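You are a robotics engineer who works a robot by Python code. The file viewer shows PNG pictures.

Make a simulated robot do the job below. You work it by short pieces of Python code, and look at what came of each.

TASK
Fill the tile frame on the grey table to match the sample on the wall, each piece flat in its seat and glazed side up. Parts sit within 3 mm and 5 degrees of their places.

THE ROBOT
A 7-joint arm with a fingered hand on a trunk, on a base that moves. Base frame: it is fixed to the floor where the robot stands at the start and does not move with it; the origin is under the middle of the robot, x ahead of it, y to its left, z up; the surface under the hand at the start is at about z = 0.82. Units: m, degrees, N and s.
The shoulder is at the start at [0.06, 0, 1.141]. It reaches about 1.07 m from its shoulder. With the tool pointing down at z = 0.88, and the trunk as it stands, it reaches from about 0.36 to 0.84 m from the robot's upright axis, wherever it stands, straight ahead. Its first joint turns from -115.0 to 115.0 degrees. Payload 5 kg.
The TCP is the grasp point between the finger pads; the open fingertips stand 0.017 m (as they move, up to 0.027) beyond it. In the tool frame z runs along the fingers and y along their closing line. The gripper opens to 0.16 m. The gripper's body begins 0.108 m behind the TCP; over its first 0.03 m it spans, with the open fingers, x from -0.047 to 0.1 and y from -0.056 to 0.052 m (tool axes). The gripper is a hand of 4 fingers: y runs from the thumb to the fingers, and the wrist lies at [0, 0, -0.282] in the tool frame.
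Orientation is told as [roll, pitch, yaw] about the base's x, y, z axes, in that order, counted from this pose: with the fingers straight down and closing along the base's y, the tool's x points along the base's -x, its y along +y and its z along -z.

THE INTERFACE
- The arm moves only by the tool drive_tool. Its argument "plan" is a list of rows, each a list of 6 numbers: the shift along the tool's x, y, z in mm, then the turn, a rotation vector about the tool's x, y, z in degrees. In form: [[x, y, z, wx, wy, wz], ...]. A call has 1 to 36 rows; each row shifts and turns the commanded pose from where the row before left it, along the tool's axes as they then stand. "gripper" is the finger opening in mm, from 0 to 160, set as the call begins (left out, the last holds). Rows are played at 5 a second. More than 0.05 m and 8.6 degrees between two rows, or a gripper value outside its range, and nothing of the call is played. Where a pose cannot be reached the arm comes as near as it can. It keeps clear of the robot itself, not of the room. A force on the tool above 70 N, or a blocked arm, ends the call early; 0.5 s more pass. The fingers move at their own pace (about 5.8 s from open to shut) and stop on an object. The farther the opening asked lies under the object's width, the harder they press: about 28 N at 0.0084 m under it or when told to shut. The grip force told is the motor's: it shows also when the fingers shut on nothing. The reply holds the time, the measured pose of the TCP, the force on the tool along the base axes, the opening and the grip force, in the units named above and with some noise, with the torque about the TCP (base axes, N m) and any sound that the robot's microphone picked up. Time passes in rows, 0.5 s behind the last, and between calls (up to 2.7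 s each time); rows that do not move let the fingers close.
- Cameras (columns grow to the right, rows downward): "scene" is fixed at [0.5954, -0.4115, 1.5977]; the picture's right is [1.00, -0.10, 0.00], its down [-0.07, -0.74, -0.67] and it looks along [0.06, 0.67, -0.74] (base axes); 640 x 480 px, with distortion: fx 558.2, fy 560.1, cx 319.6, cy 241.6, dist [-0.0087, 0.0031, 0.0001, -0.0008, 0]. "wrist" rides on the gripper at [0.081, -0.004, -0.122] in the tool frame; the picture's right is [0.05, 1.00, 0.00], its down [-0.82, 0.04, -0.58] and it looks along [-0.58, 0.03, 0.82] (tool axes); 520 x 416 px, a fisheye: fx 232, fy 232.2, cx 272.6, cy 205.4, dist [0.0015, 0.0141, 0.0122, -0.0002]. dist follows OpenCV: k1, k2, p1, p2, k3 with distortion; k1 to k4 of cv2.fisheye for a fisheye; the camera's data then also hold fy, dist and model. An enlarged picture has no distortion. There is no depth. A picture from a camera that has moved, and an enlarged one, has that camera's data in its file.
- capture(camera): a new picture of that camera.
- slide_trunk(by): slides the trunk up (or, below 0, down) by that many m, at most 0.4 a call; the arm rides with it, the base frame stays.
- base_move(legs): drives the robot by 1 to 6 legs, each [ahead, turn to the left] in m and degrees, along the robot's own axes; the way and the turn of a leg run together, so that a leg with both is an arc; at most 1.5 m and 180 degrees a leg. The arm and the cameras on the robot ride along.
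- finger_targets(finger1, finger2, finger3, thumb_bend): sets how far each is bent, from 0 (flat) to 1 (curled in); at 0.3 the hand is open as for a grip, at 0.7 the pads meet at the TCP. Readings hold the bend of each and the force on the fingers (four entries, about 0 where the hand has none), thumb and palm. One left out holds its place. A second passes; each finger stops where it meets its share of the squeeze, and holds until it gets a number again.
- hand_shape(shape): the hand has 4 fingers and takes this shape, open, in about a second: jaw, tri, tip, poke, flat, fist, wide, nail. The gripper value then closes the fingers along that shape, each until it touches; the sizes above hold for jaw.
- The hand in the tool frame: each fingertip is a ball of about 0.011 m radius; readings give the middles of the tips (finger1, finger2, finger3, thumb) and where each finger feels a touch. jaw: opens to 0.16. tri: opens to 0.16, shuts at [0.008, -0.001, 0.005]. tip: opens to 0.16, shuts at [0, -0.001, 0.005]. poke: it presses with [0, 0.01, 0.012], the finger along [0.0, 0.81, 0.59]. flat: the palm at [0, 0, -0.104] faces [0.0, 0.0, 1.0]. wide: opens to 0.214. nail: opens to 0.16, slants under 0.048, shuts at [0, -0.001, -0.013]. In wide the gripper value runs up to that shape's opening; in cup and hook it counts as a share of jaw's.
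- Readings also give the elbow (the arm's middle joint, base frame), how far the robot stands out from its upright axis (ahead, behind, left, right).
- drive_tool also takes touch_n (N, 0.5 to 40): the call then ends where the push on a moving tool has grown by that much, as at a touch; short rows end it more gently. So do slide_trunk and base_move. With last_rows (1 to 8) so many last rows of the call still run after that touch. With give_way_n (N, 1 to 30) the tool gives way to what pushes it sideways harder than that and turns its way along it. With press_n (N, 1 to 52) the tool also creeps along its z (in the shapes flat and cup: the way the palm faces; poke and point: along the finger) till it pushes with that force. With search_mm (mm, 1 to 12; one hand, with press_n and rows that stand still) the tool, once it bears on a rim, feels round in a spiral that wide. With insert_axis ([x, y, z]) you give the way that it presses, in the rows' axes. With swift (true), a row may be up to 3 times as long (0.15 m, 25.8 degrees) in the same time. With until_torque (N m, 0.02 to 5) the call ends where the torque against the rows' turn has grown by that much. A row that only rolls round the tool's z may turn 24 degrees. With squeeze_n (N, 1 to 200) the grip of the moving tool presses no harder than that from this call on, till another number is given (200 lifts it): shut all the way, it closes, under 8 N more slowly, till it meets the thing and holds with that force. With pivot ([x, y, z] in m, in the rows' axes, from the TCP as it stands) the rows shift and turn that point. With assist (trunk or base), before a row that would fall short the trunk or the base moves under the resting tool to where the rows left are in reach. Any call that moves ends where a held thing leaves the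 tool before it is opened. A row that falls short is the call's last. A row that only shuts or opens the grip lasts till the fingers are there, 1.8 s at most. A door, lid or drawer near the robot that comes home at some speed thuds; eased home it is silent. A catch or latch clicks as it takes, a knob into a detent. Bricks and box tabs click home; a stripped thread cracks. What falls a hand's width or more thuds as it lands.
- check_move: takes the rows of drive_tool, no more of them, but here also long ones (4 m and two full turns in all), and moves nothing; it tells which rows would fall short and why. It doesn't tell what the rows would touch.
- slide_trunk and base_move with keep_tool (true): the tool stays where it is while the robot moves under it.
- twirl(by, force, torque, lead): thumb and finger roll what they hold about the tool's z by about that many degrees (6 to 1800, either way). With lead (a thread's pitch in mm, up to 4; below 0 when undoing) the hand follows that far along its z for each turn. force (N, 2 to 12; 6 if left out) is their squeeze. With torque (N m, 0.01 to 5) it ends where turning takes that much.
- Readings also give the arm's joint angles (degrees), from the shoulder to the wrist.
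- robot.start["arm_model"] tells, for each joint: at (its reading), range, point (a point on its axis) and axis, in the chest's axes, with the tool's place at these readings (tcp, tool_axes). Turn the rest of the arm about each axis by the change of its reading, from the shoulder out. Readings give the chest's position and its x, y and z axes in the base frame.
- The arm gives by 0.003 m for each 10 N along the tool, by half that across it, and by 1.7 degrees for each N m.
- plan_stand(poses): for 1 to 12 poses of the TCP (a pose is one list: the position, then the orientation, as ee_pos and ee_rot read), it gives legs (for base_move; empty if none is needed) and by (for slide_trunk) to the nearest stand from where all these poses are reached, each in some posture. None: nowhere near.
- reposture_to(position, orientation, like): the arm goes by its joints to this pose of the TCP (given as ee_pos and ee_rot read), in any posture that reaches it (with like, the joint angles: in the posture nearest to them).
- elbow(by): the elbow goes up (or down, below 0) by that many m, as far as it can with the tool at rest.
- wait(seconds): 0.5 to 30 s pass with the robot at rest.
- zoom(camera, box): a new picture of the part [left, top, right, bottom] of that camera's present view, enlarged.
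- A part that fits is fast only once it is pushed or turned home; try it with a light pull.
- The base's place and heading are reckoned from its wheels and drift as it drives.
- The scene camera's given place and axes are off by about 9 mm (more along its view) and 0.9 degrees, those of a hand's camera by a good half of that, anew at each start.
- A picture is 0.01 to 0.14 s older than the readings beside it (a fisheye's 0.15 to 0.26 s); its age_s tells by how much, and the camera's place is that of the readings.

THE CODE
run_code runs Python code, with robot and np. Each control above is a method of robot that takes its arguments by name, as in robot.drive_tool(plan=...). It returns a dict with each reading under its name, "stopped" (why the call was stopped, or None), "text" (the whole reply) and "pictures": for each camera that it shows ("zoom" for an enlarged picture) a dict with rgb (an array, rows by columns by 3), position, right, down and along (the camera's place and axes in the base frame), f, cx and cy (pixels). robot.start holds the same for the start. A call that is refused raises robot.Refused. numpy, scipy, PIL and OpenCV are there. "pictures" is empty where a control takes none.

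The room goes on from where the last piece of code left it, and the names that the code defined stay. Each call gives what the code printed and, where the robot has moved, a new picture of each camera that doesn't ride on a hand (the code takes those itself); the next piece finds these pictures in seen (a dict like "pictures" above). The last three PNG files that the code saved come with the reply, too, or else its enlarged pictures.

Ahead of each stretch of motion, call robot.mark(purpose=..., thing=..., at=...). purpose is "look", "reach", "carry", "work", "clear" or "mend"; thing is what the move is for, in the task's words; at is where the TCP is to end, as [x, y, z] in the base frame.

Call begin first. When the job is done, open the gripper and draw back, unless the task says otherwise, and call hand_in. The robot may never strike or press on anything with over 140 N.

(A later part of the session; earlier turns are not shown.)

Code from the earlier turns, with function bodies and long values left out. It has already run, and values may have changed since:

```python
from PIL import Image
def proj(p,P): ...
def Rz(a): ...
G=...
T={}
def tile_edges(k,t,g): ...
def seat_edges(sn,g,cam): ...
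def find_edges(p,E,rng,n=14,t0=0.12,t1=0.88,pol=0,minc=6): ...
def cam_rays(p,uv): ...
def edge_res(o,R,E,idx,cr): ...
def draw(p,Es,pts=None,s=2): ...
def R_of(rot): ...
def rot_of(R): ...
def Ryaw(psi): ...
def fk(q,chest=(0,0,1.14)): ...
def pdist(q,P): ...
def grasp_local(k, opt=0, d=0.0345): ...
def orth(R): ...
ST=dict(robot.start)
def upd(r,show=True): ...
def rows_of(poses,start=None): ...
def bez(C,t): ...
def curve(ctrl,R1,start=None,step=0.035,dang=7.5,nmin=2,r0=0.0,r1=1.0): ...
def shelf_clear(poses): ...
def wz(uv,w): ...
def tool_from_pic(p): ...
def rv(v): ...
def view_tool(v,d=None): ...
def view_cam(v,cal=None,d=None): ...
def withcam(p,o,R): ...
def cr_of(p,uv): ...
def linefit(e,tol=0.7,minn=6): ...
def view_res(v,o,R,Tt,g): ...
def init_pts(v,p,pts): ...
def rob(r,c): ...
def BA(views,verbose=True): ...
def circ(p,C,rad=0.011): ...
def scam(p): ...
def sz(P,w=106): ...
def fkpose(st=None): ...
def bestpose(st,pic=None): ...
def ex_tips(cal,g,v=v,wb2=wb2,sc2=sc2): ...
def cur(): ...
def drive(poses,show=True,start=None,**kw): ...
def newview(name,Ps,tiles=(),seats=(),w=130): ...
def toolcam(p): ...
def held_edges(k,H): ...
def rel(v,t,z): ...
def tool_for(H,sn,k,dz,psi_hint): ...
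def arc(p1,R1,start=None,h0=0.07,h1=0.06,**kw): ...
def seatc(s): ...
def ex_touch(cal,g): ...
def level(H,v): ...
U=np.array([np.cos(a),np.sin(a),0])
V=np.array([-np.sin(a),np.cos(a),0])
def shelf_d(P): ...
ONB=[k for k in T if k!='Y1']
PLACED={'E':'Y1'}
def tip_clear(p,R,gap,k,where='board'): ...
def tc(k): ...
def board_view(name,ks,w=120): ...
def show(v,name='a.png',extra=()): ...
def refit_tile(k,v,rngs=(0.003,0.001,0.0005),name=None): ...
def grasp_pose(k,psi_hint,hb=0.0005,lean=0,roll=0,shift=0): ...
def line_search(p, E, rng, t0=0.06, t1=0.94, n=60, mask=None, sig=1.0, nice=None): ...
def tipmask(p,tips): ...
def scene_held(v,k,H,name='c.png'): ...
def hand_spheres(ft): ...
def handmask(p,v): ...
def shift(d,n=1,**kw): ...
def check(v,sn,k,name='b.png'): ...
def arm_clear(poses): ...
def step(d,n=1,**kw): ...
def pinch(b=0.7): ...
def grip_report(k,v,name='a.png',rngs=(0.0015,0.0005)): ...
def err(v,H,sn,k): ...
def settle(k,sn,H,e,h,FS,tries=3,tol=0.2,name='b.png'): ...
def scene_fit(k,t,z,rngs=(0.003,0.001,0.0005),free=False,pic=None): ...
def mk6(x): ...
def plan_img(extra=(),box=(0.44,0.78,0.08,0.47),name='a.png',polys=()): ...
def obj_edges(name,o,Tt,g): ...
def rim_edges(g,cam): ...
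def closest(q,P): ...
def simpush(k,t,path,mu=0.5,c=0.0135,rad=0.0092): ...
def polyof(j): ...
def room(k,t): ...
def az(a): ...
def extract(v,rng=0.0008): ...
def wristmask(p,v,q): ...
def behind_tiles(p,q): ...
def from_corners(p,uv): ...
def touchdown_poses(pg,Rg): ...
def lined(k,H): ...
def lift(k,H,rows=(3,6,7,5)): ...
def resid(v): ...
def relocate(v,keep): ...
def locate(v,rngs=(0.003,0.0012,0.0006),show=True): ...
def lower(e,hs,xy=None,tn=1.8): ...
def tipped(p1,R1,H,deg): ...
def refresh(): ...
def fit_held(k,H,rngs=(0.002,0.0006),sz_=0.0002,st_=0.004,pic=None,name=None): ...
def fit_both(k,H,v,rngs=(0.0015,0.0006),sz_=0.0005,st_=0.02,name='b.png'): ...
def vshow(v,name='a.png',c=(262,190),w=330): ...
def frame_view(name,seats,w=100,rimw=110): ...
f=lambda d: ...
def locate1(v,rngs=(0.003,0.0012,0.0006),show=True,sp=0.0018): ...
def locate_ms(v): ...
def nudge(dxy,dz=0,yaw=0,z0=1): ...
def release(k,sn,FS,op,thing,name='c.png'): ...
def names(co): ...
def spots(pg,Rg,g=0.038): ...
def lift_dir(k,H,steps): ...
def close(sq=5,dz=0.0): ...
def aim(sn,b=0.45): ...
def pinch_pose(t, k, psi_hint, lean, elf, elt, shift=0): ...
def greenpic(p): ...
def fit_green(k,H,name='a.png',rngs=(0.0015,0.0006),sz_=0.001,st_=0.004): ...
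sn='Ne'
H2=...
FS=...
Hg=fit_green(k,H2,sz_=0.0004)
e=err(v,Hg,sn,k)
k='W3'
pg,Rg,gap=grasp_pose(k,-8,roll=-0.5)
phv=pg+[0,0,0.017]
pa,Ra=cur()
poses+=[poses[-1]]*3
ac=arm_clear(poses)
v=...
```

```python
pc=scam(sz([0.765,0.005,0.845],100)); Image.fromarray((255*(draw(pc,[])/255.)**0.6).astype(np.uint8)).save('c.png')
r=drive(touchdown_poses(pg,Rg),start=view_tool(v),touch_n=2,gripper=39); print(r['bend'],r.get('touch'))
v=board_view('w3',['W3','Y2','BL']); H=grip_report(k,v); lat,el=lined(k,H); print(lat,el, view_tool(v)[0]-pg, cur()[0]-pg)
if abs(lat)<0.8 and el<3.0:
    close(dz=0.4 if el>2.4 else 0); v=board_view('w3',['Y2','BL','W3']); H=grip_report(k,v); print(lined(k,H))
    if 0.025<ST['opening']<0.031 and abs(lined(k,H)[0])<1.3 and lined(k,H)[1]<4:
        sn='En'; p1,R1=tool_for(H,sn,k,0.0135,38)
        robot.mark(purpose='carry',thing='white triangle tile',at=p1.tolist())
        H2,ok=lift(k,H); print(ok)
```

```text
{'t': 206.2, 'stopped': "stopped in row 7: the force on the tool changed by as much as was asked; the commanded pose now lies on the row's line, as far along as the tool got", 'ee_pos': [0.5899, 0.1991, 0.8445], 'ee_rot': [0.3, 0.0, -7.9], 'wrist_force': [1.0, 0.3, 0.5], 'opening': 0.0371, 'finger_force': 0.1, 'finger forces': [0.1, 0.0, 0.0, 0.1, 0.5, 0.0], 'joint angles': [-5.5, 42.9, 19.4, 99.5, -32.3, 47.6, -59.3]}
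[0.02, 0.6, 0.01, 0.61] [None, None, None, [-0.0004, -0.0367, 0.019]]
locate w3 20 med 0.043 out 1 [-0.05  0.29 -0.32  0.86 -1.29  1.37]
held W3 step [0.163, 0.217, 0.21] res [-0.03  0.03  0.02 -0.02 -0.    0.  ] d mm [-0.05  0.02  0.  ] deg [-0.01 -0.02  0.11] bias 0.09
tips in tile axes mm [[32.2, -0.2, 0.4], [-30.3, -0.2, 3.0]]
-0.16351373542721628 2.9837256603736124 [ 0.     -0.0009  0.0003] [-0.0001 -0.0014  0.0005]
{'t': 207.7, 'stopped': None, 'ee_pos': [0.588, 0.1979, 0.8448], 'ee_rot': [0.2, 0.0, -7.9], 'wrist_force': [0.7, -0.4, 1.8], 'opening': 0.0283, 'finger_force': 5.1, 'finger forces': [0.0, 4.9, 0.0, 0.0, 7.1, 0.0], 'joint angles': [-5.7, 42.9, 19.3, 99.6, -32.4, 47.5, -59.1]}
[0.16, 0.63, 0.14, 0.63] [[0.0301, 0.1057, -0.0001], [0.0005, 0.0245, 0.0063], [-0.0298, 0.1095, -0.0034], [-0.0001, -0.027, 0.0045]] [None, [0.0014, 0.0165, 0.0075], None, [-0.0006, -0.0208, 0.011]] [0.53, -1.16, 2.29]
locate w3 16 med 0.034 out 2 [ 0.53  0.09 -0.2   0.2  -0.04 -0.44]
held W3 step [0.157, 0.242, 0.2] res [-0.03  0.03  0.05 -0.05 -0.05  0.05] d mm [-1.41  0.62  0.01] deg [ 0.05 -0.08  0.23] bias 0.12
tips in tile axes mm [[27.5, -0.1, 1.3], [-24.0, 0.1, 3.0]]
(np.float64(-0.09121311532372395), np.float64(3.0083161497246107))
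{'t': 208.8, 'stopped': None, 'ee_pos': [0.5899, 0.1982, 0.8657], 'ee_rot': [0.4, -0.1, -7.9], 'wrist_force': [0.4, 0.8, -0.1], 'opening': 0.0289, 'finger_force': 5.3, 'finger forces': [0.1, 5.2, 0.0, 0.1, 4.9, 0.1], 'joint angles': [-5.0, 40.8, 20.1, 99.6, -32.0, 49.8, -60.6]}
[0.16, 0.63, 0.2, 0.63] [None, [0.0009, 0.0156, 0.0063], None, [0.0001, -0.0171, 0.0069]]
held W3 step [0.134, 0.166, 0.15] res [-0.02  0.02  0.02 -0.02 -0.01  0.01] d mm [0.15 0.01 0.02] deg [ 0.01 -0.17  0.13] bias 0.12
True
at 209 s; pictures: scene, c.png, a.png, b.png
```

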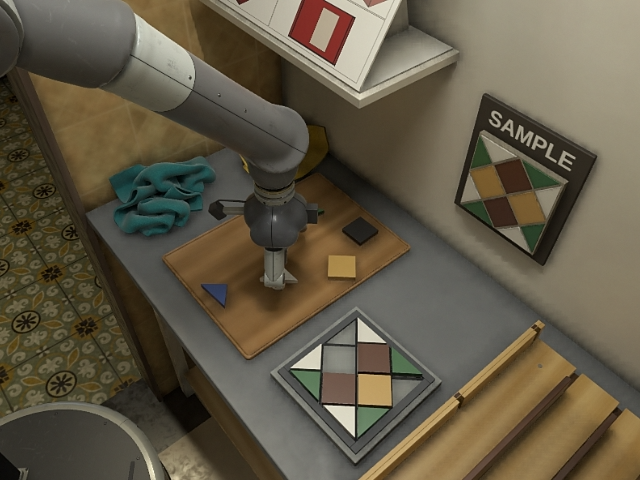

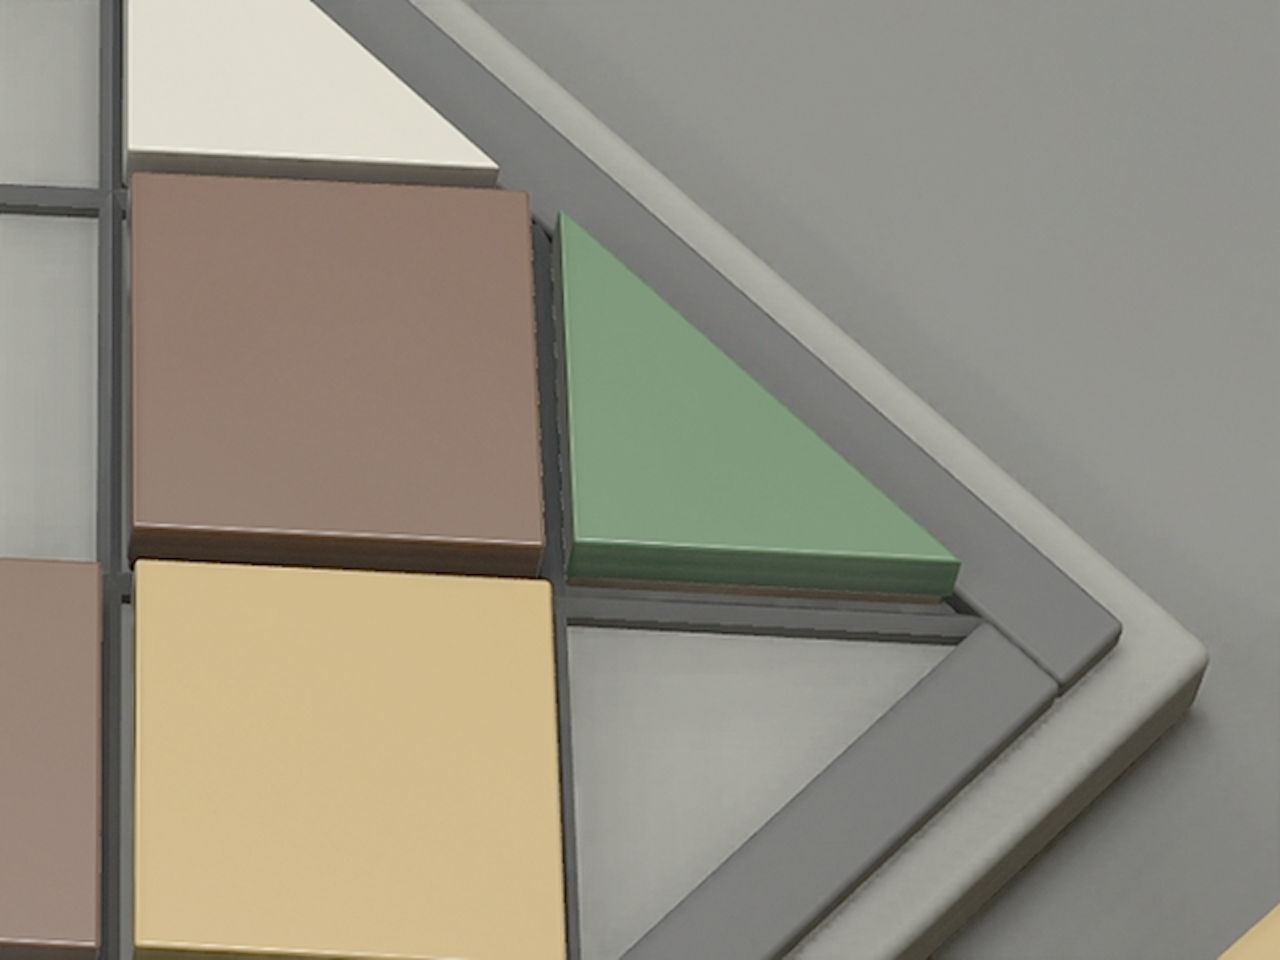

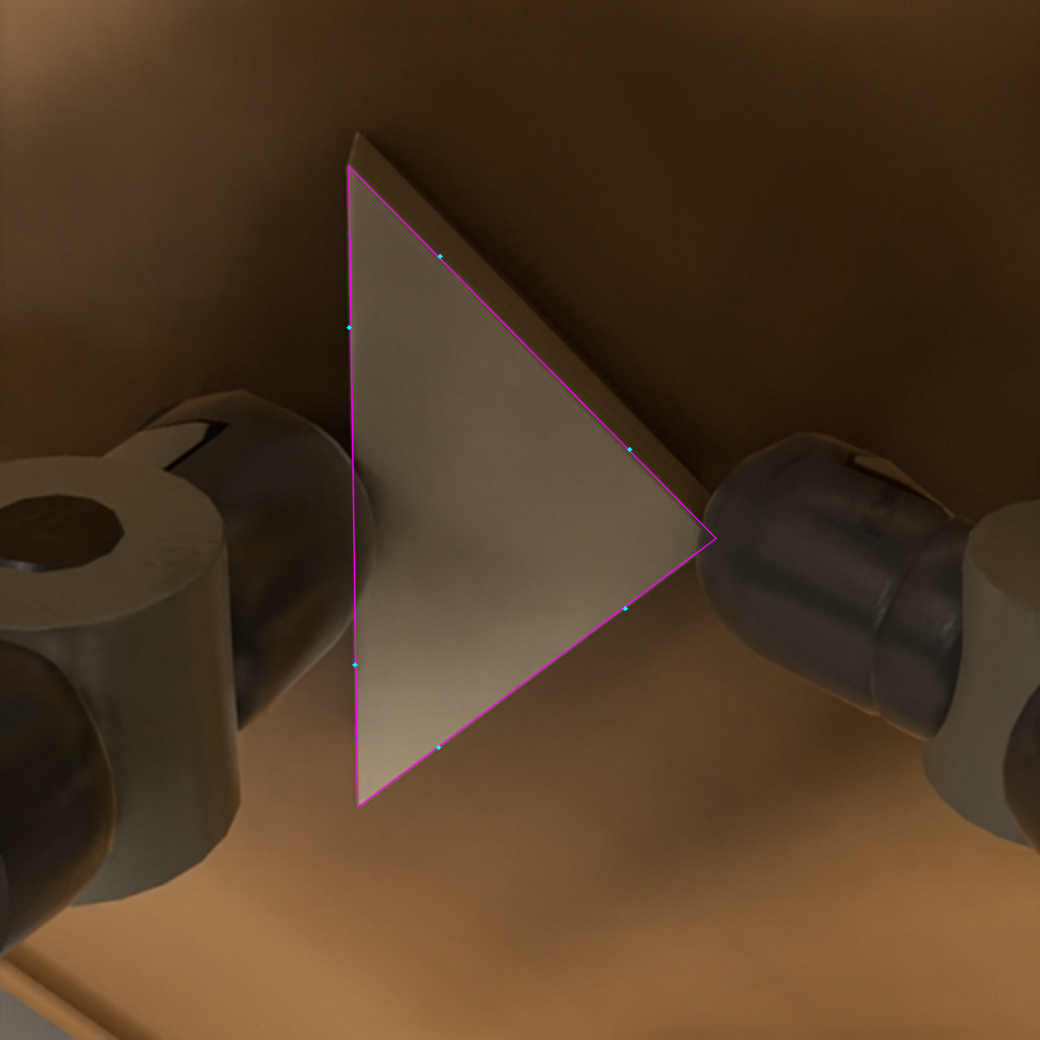

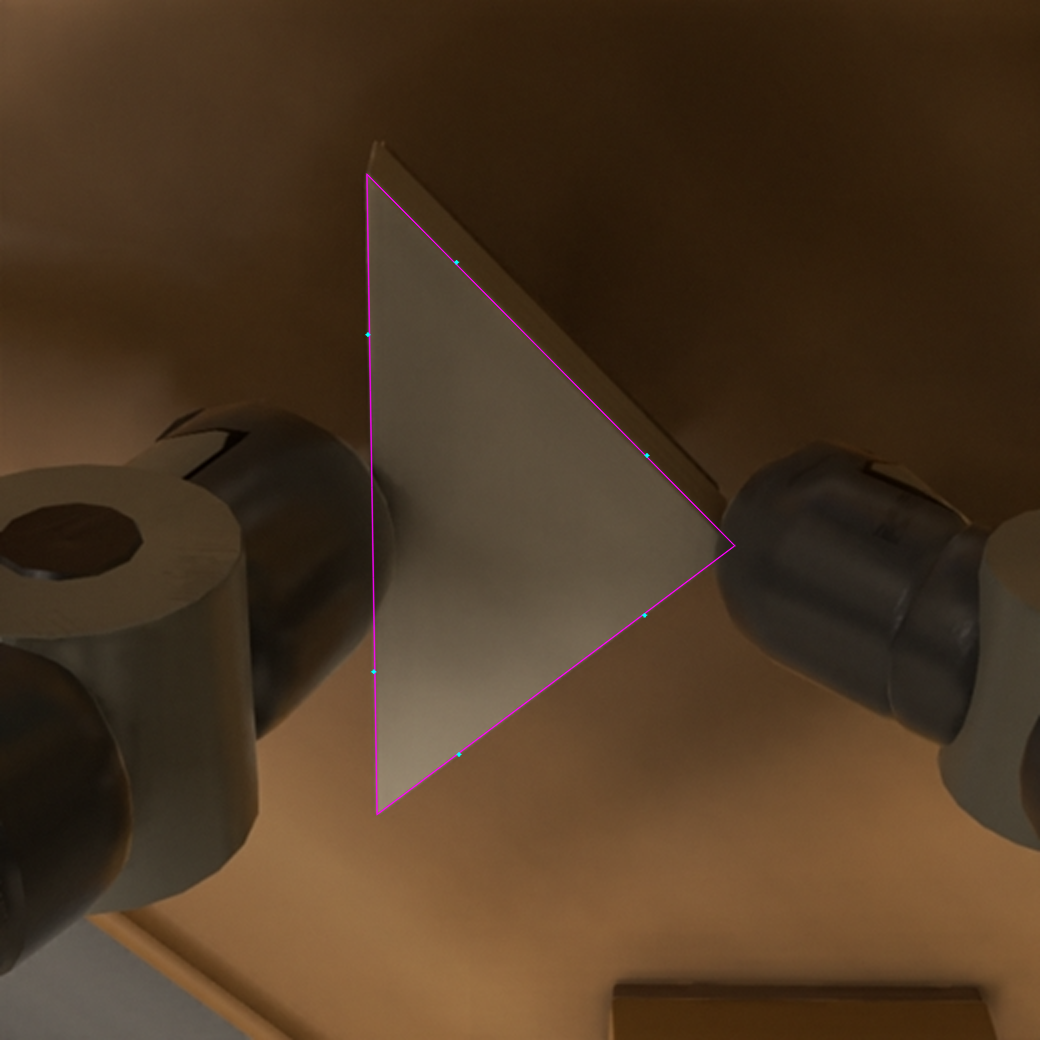

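```python
ONB.remove(k)
p1,R1=tool_for((H2[0],H[1]),sn,k,0.0145,38); p1[:2]+=aim(sn)/1000
poses=arc(p1,R1,h0=0.014,h1=0.008,step=0.035); poses+=[poses[-1]]*3; print(rot_of(R1),arm_clear(poses),np.round([p[2] for p,R in poses],4))
cm=robot.check_move(plan=rows_of(poses))['text']; print(cm[:300])
if arm_clear(poses).min()>=20 and cm.startswith('every'):
    r=drive(poses); print(r['bend'],r.get('touch'))
    FS=['W','Wn']
    v=frame_view('f',FS); H3=fit_both(k,H2,v,rngs=(0.001,0.0005),sz_=0.0003,st_=0.008); e=err(v,H3,sn,k); err(v,H2,sn,k); print(aim(sn))
```

```text
[ 0.0559 -0.0735 37.5652] [ 58  56  55  55  63  79 101 124 147 167 180 188 188 188 188] [0.8734 0.8757 0.8769 0.8774 0.8776 0.8776 0.8773 0.8768 0.8762 0.8753 0.8739 0.869  0.869  0.869  0.869 ]
every row is in reach
fingertips at the last pose, as now bent (base frame): [[0.678, 0.043, 0.87], [0.75, -0.002, 0.865], [0.726, 0.078, 0.869], [0.782, -0.044, 0.867]]
{'t': 211.9, 'stopped': None, 'ee_pos': [0.7666, -0.0217, 0.8711], 'ee_rot': [-0.3, -0.1, 37.5], 'wrist_force': [0.2, -1.4, 0.5], 'opening': 0.0287, 'finger_force': 4.8, 'finger forces': [0.0, 5.1, 0.0, 0.1, 4.9, 0.0], 'joint angles': [14.7, 59.5, 25.0, 63.5, -44.8, 72.4, -136.6]}
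[0.16, 0.63, 0.2, 0.63] [None, [0.0011, 0.0169, 0.0072], None, [-0.0002, -0.0182, 0.007]]
locate f 60 med 0.073 out 8 [-0.14  0.41 -0.58  1.33  0.85  2.19]
both W3 [0.105, 0.302, 0.178] [0.156, 0.134, 0.26] res [ 0.   -0.    0.04  0.01 -0.01 -0.02  0.01  0.01 -0.03 -0.07  0.05  0.05] d mm [0.05 0.15 0.3 ] deg [ 0.08  0.17 -0.09] bias [0.14 0.11]
tile vs seat: xy mm [ 0.55 -0.51] height 15.75 yaw -0.04 tilt [-0.19  0.25] gaps [1.38 0.04 1.23] corner z [15.6 15.8 15.8]
tile vs seat: xy mm [ 0.68 -0.42] height 15.45 yaw 0.04 tilt [-0.14  0.07] gaps [1.52 0.02 1.11] corner z [15.4 15.4 15.5]
[ 0.2753 -0.356 ]
at 212 s; pictures: scene, b.png
```

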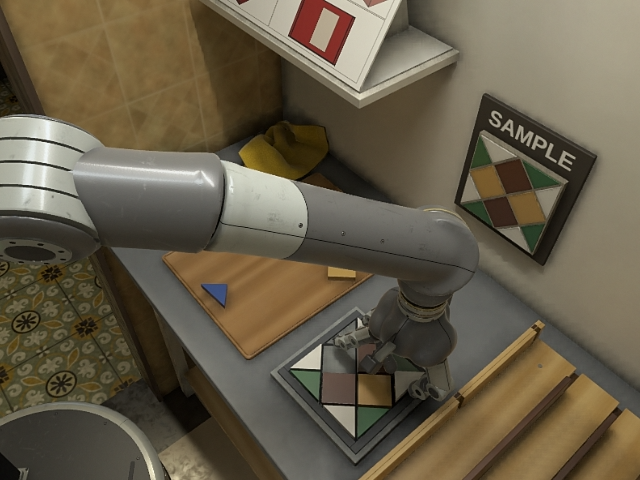

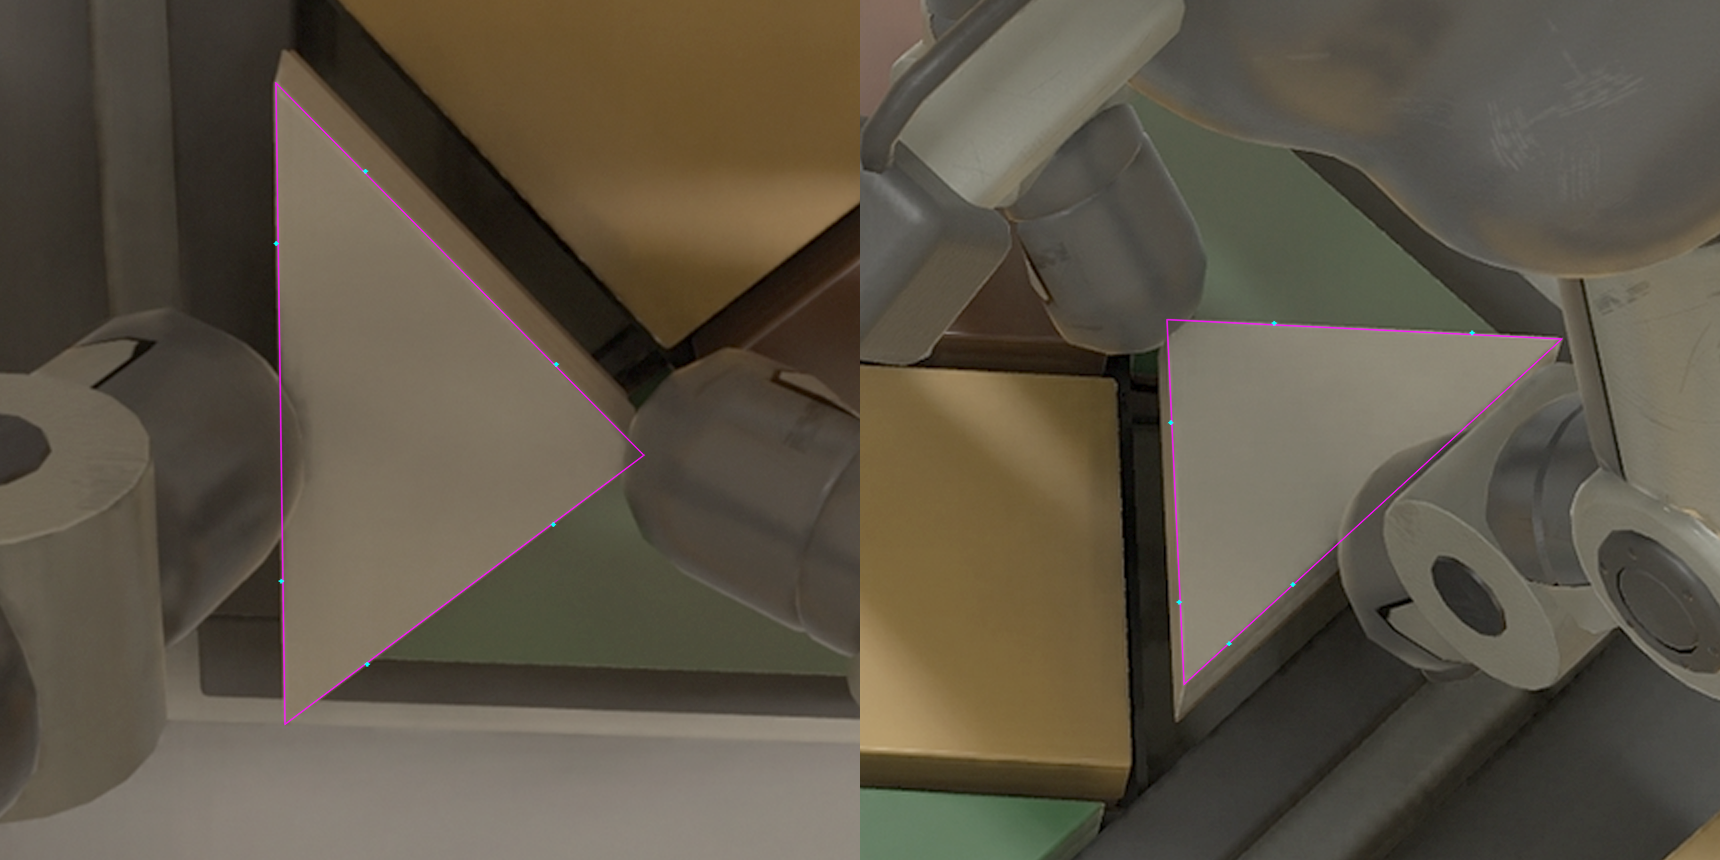

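```python
nudge([-0.3,0.1],-3.3,z0=3)
v=frame_view('f',FS); H4=fit_both(k,H3,v,rngs=(0.001,0.0005),sz_=0.0003,st_=0.008); e=err(v,H4,sn,k)
if e['gap']>0.1 and np.linalg.norm(e['xy']-aim(sn))<0.5:
    v=release(k,sn,FS,37,'white triangle tile')
```

```text
{'t': 212.8, 'stopped': None, 'ee_pos': [0.7642, -0.0224, 0.8674], 'ee_rot': [-0.3, -0.1, 37.5], 'wrist_force': [-0.5, 0.0, -0.3], 'opening': 0.0287, 'finger_force': 4.9, 'finger forces': [0.1, 5.0, 0.1, 0.1, 4.9, 0.0], 'joint angles': [14.7, 59.6, 24.9, 63.9, -44.8, 71.8, -136.3]}
[None, [0.0012, 0.0169, 0.0071], None, [-0.0002, -0.0177, 0.0062]]
locate f 58 med 0.12 out 10 [ 0.16  0.72 -0.58  1.54  0.36  0.14]
both W3 [0.109, 0.321, 0.187] [0.155, 0.156, 0.249] res [ 0.01  0.02  0.01  0.   -0.02 -0.01 -0.03 -0.03  0.02 -0.03  0.03  0.04] d mm [-0.03 -0.01  0.01] deg [-0.1   0.01 -0.03] bias [0.14 0.1 ]
tile vs seat: xy mm [-0.3  -0.44] height 12.25 yaw -0.09 tilt [-0.32  0.32] gaps [0.5  0.59 1.26] corner z [12.1 12.3 12.4]
at 213 s; pictures: scene, b.png
```

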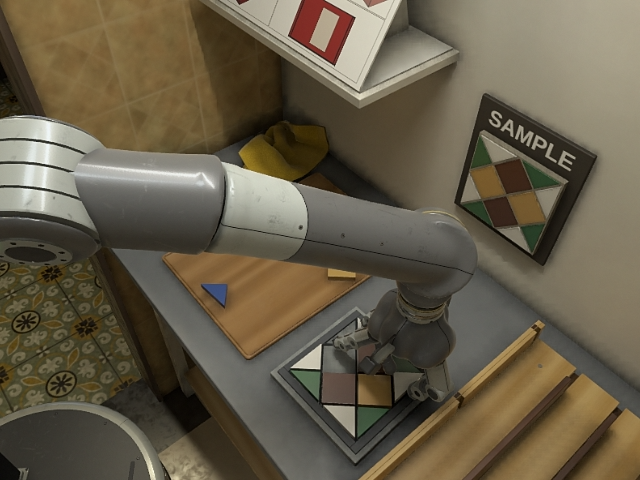

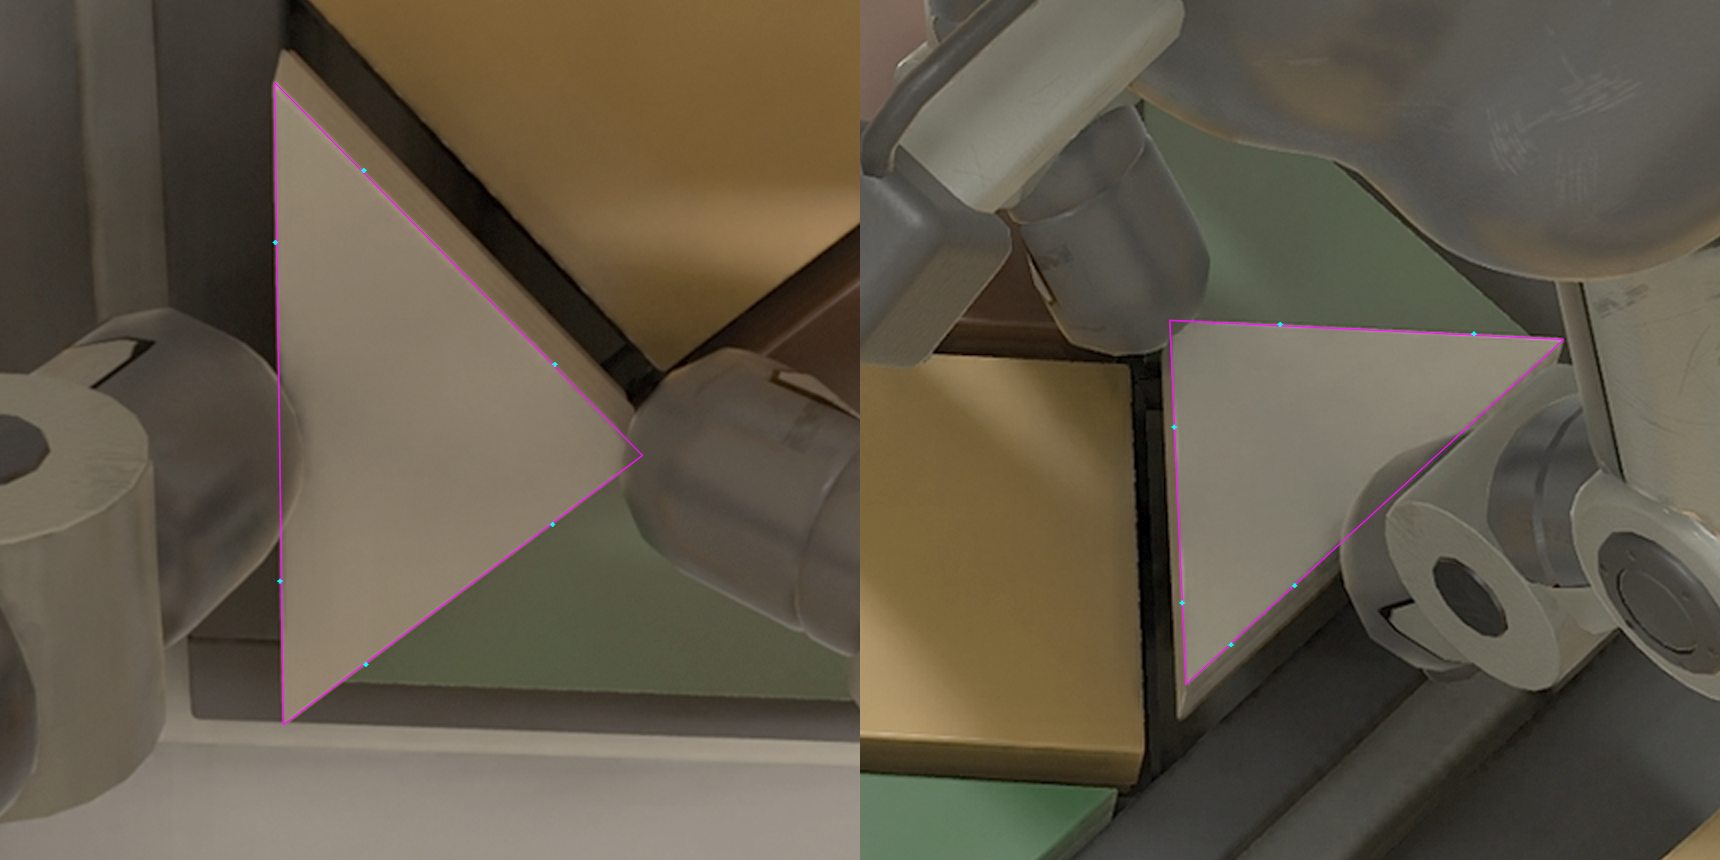

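```python
v=release(k,sn,FS,37,'white triangle tile')
```

```text
{'t': 214.1, 'stopped': None, 'ee_pos': [0.7642, -0.0223, 0.8676], 'ee_rot': [-0.3, -0.1, 37.5], 'wrist_force': [0.3, 0.0, 0.1], 'opening': 0.0355, 'finger_force': 0.1, 'finger forces': [0.0, 0.1, 0.0, 0.0, 0.0, 0.1], 'joint angles': [14.7, 59.6, 24.9, 63.9, -44.8, 71.8, -136.3]}
[0.09, 0.61, 0.03, 0.61] [[0.0307, 0.115, -0.0076], [-0.0002, 0.0275, 0.0061], [-0.0299, 0.1209, -0.0115], [0.0002, -0.0311, 0.0042]] None 4]
robot x, y, heading: [0.0015, 0.0028, 0.1]
stands out: [0.828, 0.302, 0.345, 0.345]
chest position: [-0.0003, -0.0009, 1.1406]
chest axes: [[1.0, 0.0, -0.0001], [0.0, 1.0, 0.0], [0.0001, 0.0, 1.0]]
locate f 62 med 0.095 out 6 [ 0.24  0.76 -0.58  1.57 -0.05  0.38]
both W3 [0.188, 0.454, 0.504] [0.333, 0.177, 0.586] res [ 0.02  0.02  0.02 -0.   -0.03 -0.02 -0.05 -0.05 -0.02 -0.02  0.05  0.06] d mm [0.69 0.1  0.29] deg [-0.13  0.37 -0.06] bias [0.12 0.06]
tile vs seat: xy mm [-0.43  0.44] height 0.29 yaw -0.06 tilt [-0.33  0.21] gaps [0.28 1.38 0.4 ] corner z [0.2 0.3 0.5]
at 214 s; pictures: scene, c.png
```

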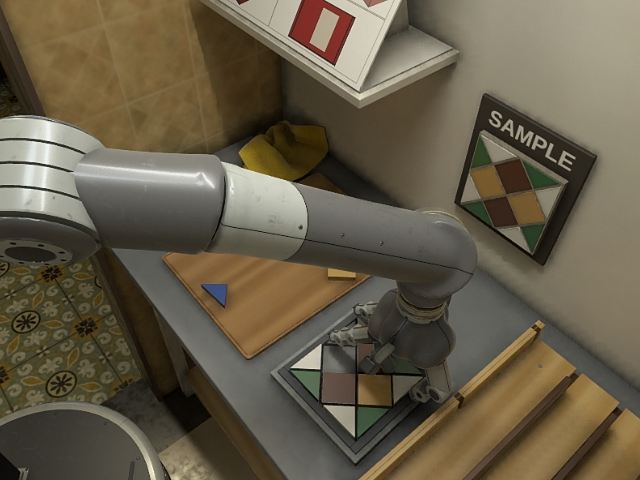

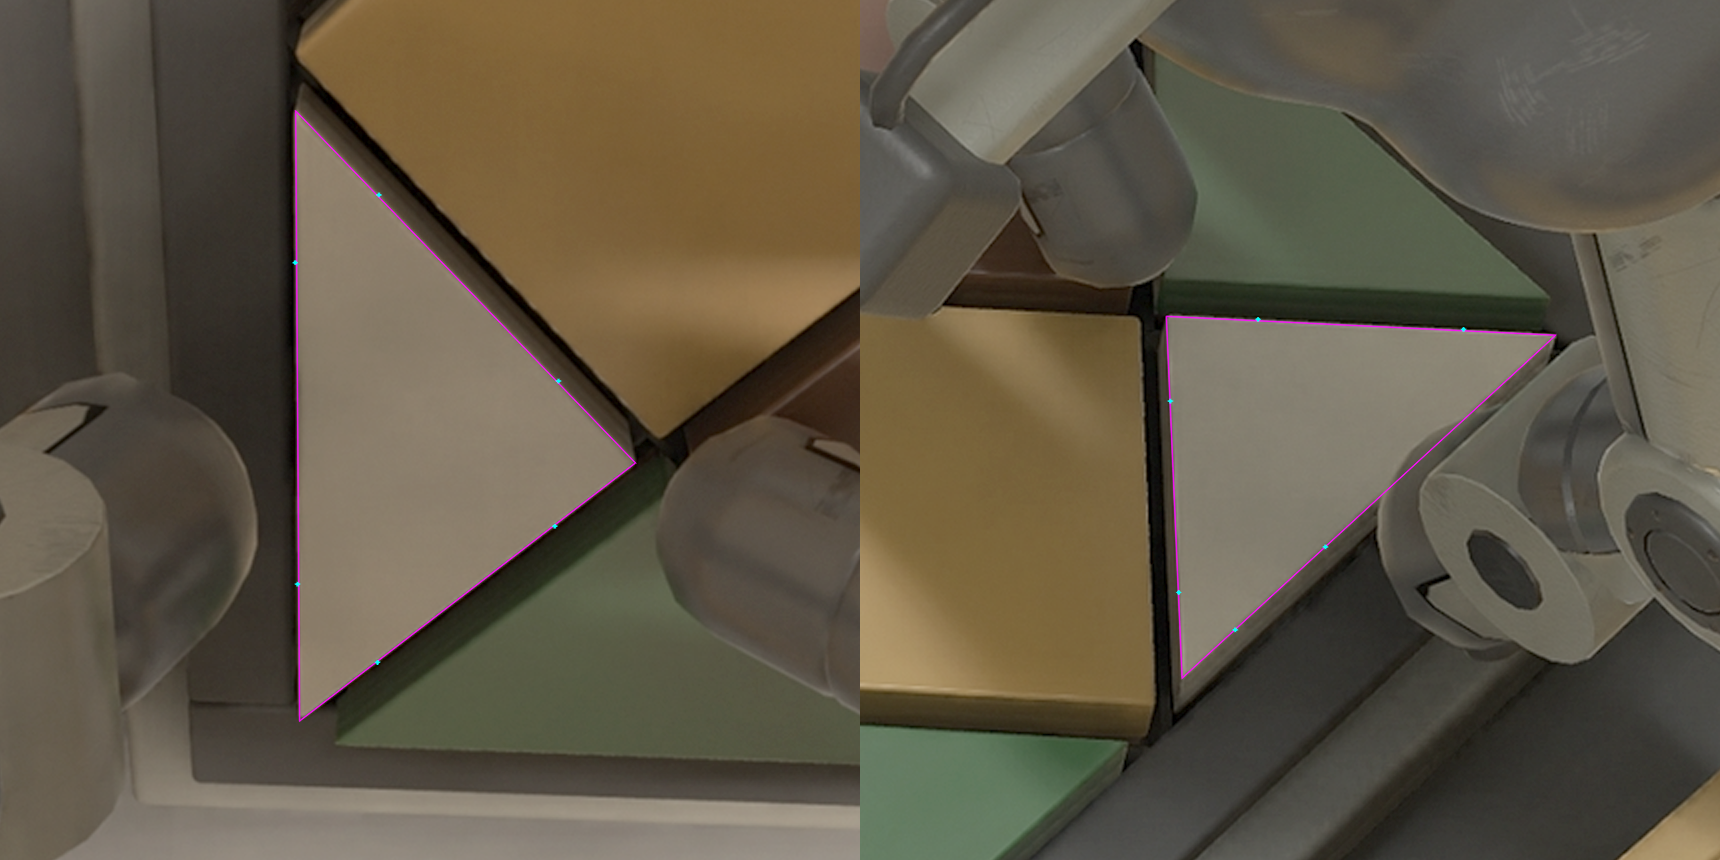

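```python
PLACED['En']='W3'
k='G3'; sn='Wn'
for ln in(-12,-13,-14,-15,-16,-18,-20):
    p_,R_=pinch_pose(T[k],k,22,ln,2.4,4.6); print(ln,rot_of(R_),arm_clear([(p_+[0,0,z],R_) for z in(0,0.005,0.014,0.022,0.03)]))
pg,Rg=pinch_pose(T[k],k,22,-14,2.4,4.6)
ft_=np.array([[.03,.122,-.013],[-.03,.122,-.013],[.03,.1,.002],[-.03,.1,.002]])@Rg.T+pg; print(np.round(np.c_[ft_@U,ft_@V,ft_[:,2]-0.011],3))
phv,Rh=pinch_pose(T[k],k,22,-18,16.5,18.5)
pa,Ra=cur()
poses=curve([pa+[0,0,0.035],pa+[-0.04,0.01,0.035],U*0.58+V*-0.2+[0,0,0.89],phv-U*0.10+[0,0,0.012],phv-U*0.03+[0,0,0.002],phv],Rh,step=0.04,r0=0.1,r1=0.75); poses+=[poses[-1]]*3
print(arm_clear(poses),np.round([[p@U,p@V,p[2]] for p,R in poses],3).tolist())
print(robot.check_move(plan=rows_of(poses+[(pg,Rg)]))['text'][:300])
pc=scam(sz([0.62,0.48,0.84],160)); Image.fromarray((255*(draw(pc,[tile_edges(j,T[j],G) for j in ONB],proj(pc,ft_-[0,0,0.011]))/255.)**0.6).astype(np.uint8)).save('a.png')
```

```text
-12 [  0.6091 -11.9993  22.9423] [  6   2  -6 -12 -19]
-13 [  0.5995 -12.9993  22.9868] [ 10   6  -2  -9 -15]
-14 [  0.589  -13.9993  23.0317] [ 13   9   1  -5 -10]
-15 [  0.5777 -14.9993  23.077 ] [17 13  5 -1 -6]
-16 [  0.5655 -15.9993  23.1227] [20 16  9  4 -1]
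-18 [  0.5383 -17.9993  23.2155] [28 25 18 13  8]
-20 [  0.5074 -19.9993  23.3105] [37 33 27 22 18]
[[0.732 0.06  0.841]
 [0.789 0.048 0.855]
 [0.731 0.037 0.826]
 [0.788 0.026 0.841]]
[185 173 155 137 119 103  94  93  96  96  92  78  60  43  28  18  18  18  18] [[0.613, -0.451, 0.88], [0.609, -0.434, 0.889], [0.605, -0.411, 0.892], [0.603, -0.382, 0.893], [0.602, -0.349, 0.893], [0.604, -0.313, 0.891], [0.607, -0.276, 0.889], [0.613, -0.238, 0.886], [0.622, -0.2, 0.883], [0.634, -0.165, 0.879], [0.648, -0.132, 0.875], [0.666, -0.105, 0.87], [0.685, -0.085, 0.866], [0.706, -0.072, 0.863], [0.725, -0.067, 0.86], [0.739, -0.066, 0.859], [0.739, -0.066, 0.859], [0.739, -0.066, 0.859], [0.739, -0.066, 0.859]]
every row is in reach
fingertips at the last pose, as now bent (base frame): [[0.572, 0.461, 0.85], [0.636, 0.394, 0.843], [0.622, 0.489, 0.869], [0.658, 0.34, 0.844]]
at 214 s; pictures: scene, a.png
```

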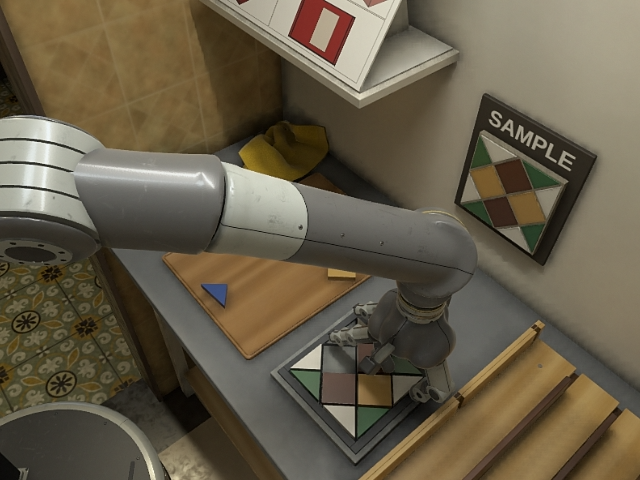

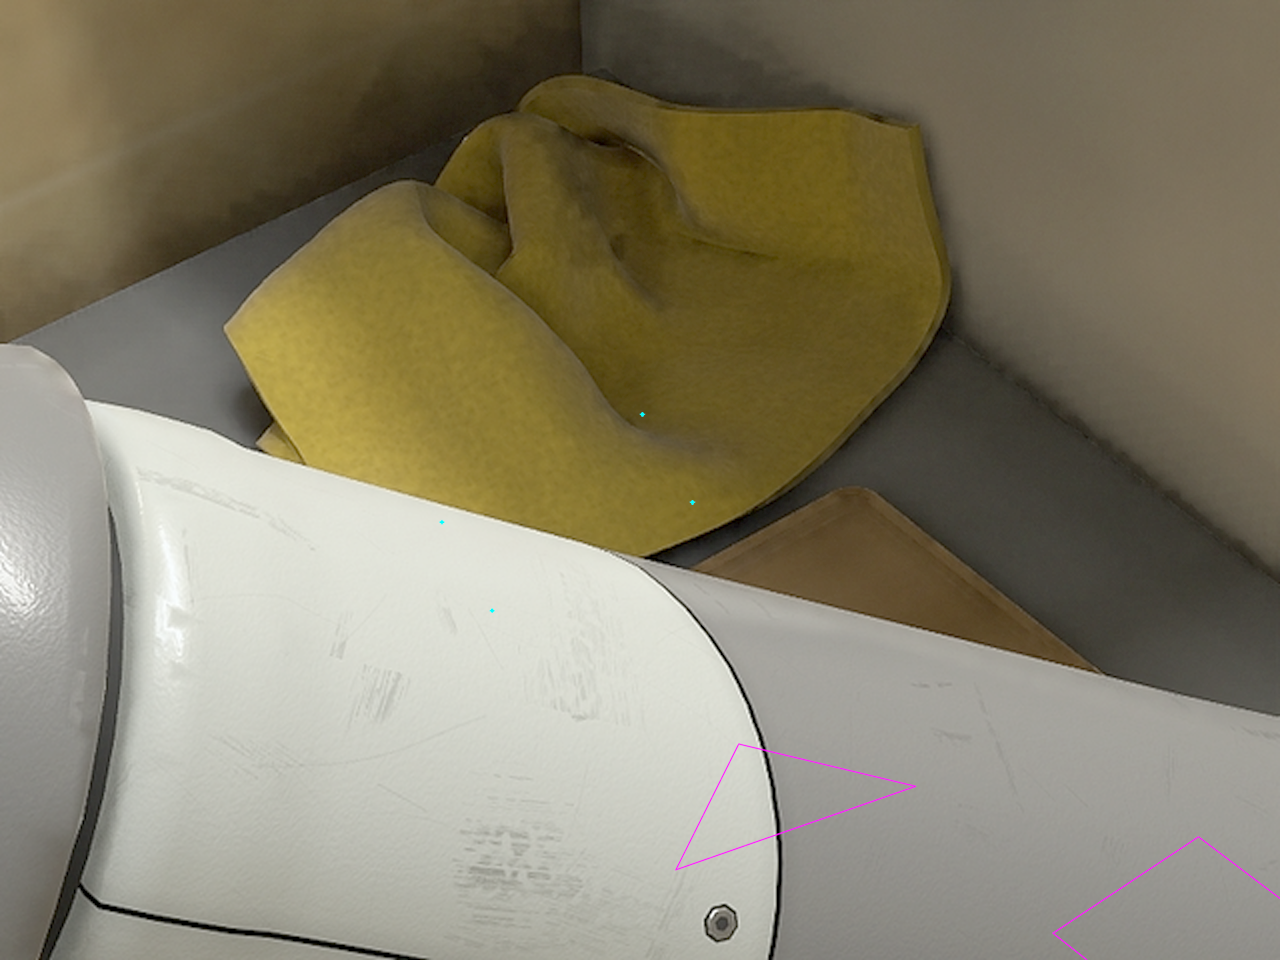

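```python
robot.mark(purpose='reach',thing='green triangle tile',at=pg.tolist())
r=drive(poses,gripper=39); print(r['bend'],r.get('touch'))
v=board_view('g3',['G3','K']); show(v,'b.png'); H=fit_green(k,rel(v,T[k],G['zt']),sz_=0.0002); print(view_tool(v)[0]-phv,cur()[0]-phv)
refresh()
```

```text
{'t': 218.1, 'stopped': None, 'ee_pos': [0.645, 0.3675, 0.8595], 'ee_rot': [1.2, -18.0, 22.9], 'wrist_force': [-0.5, -0.8, 0.1], 'opening': 0.0378, 'finger_force': 0.0, 'finger forces': [0.1, 0.0, 0.0, 0.1, 0.0, 0.0], 'joint angles': [-19.8, 47.0, 18.3, 90.8, -39.4, 33.3, -66.0]}
[0.01, 0.6, 0.05, 0.61] None
locate g3 6 med 0.079 out 0 [ 0.68  0.54  0.23 -0.18 -0.19  0.14]
held G3 step [0.099, 0.203, 0.259] res [0.01 0.   0.   0.01 0.01 0.  ] d mm [ 0.03 -0.01  0.02] deg [-0.02  0.   -0.02] bias 0.19
closed tips in tile axes [[28.0, -0.5, 16.8], [-23.8, -0.6, 18.4]]
[0.0004 0.0006 0.0002] [-0.0004 -0.0002 -0.0001]
Y1 [ 0.7239 -0.0302] 82.6 [0.03 0.04 0.04 0.02 0.02 0.05 0.03 0.02]
    E vs seat [ 0.59 -0.01 -0.07]
G1 [ 0.6295 -0.0068] 37.0 [-0.09 -0.11 -0.13 -0.17 -0.07 -0.1 ]
    Sw vs seat [ 0.36  0.33 -0.67]
W1 [0.7237 0.066 ] 217.7 [ 0.04  0.02  0.05  0.03 -0.    0.05]
    Nw vs seat [-0.83 -0.69 -0.03]
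G4 [ 0.7071 -0.0712] 127.2 [-0.08 -0.11 -0.17 -0.14 -0.1  -0.11]
    Es vs seat [ 0.15 -0.01 -0.49]
B2 [ 0.6707 -0.0239] -7.2 [ 0.02  0.   -0.03 -0.02  0.01  0.02 -0.03 -0.02]
    S vs seat [ 0.63 -0.48  0.04]
B1 [0.7302 0.0233] 172.9 [-0.04 -0.02 -0.01 -0.01 -0.03 -0.02 -0.   -0.02]
    N vs seat [0.1  0.35 0.14]
W4 [ 0.6758 -0.0668] 38.1 [0.06 0.06 0.07 0.08 0.06 0.05]
    Se vs seat [0.26 0.31 0.33]
W2 [0.6334 0.0243] -52.3 [0.03 0.04 0.06 0.05 0.04 0.04]
    Ws vs seat [0.33 0.04 0.02]
G2 [0.7704 0.0079] 217.6 [-0.07 -0.07 -0.1  -0.09 -0.05 -0.06]
    Ne vs seat [-0.61  1.21 -0.08]
W3 [ 0.7666 -0.0241] 127.8 [0.04 0.03 0.05 0.05 0.03 0.04]
    En vs seat [-0.41  0.65  0.04]
at 218 s; pictures: scene, b.png, a.png
```

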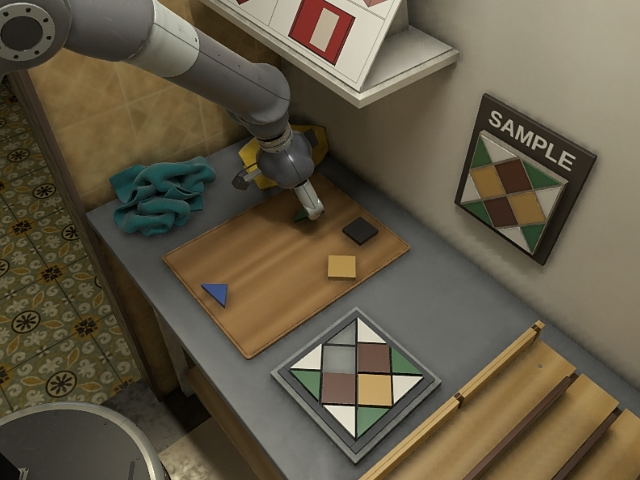

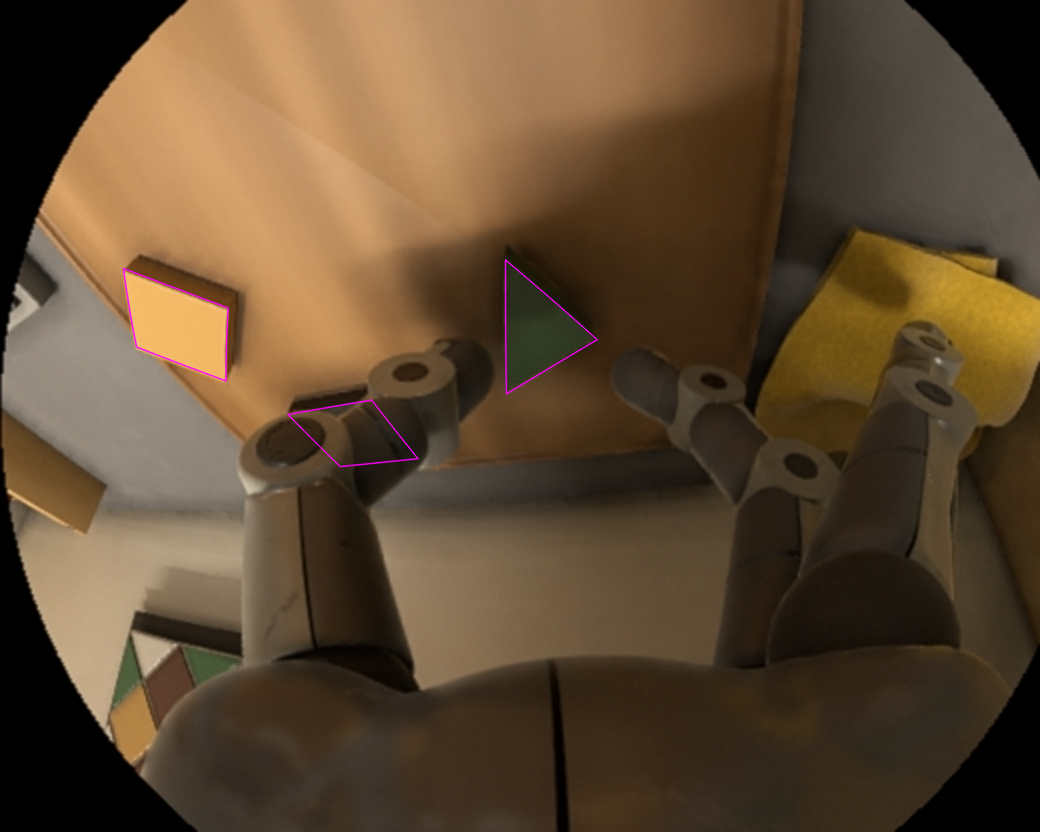

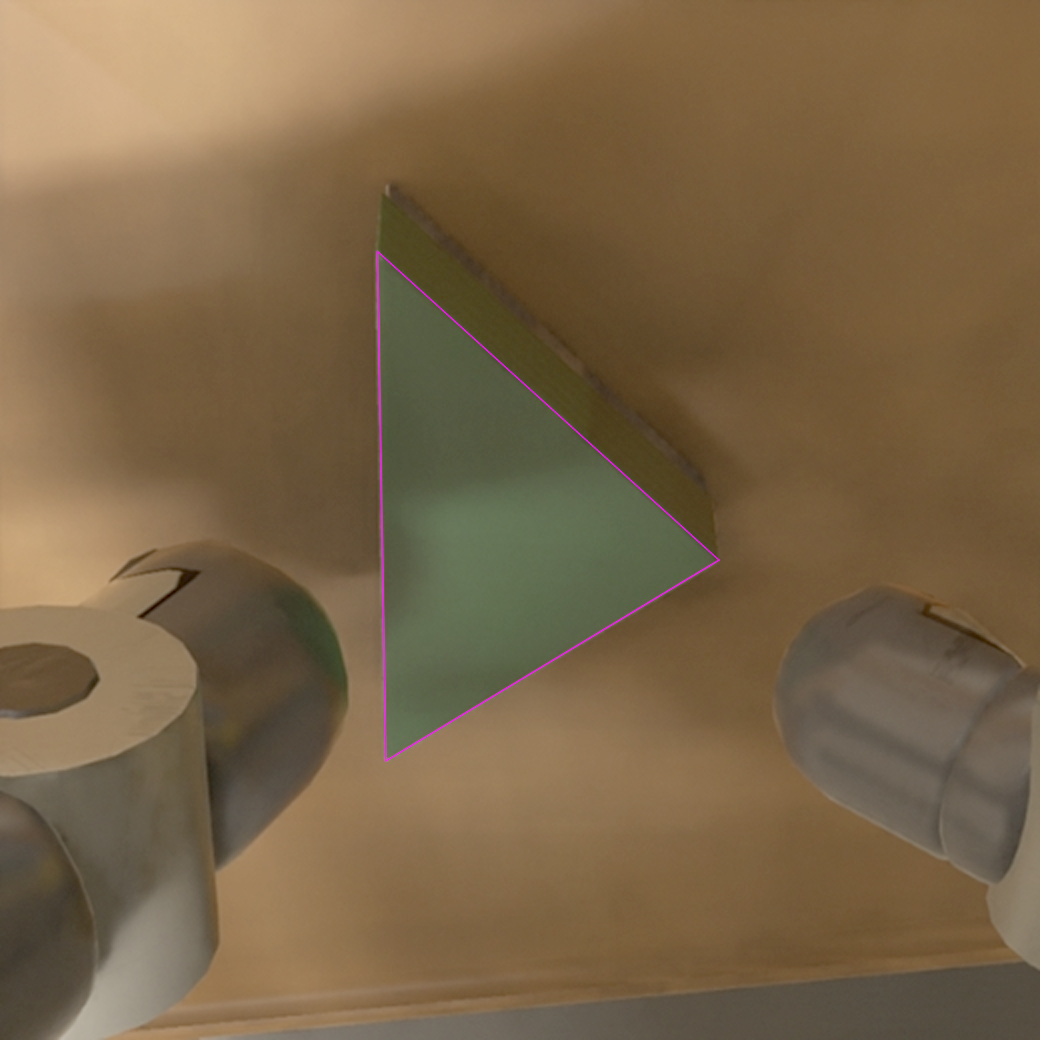

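```python
poses=[pinch_pose(T[k],k,22,ln,2.7+dz,4.6+dz) for dz,ln in((9,-16.9),(5,-15.7),(2.8,-14.9),(1.5,-14.4),(0.6,-14.3),(-0.2,-14.3),(-1.0,-14.3),(-1.8,-14.3),(-2.6,-14.3))]
pg,Rg=pinch_pose(T[k],k,22,-14.3,2.7,4.6); print(arm_clear(poses),rot_of(Rg))
r=drive(poses,start=view_tool(v),touch_n=2); print(r['bend'],r.get('touch'),r['fingertips'])
v=board_view('g3',['G3','Y2']); H=fit_green(k,rel(v,T[k],G['zt']),sz_=0.0002); print(view_tool(v)[0]-pg,cur()[0]-pg)
pc=scam(sz(tc(k),100)); Image.fromarray((255*(draw(pc,[tile_edges(k,T[k],G)])/255.)**0.6).astype(np.uint8)).save('b.png')
```

```text
[17 15 14 13 14 14 15 16 17] [  0.9279 -14.2982  22.9605]
{'t': 220.4, 'stopped': "stopped in row 9: the force on the tool changed by as much as was asked; the commanded pose now lies on the row's line, as far along as the tool got", 'ee_pos': [0.6452, 0.3683, 0.8474], 'ee_rot': [0.7, -14.2, 23.2], 'wrist_force': [0.3, 0.3, 1.2], 'opening': 0.0378, 'finger_force': 0.1, 'finger forces': [0.0, 0.0, 0.0, 0.0, 1.1, 0.0], 'joint angles': [-19.6, 50.1, 19.3, 86.5, -39.3, 39.4, -70.3]}
[0.01, 0.6, 0.05, 0.61] [None, None, None, [0.0088, -0.0356, 0.0185]] [[0.0297, 0.125, -0.0147], [-0.0004, 0.03, 0.0074], [-0.03, 0.1183, -0.01], [-0.0001, -0.032, 0.0039]]
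locate g3 14 med 0.059 out 0 [ 1.47 -0.11 -0.16  2.2   1.09 -6.66]
held G3 step [0.094, 0.195, 0.222] res [-0.01  0.01  0.01 -0.    0.    0.  ] d mm [0.09 0.11 0.01] deg [-0.02 -0.01 -0.35] bias 0.14
closed tips in tile axes [[27.1, -0.7, 3.1], [-24.7, -0.9, 5.2]]
[ 0.0008 -0.0001  0.0005] [-0.0009 -0.0001  0.0004]
at 220 s; pictures: scene, a.png, b.png
```

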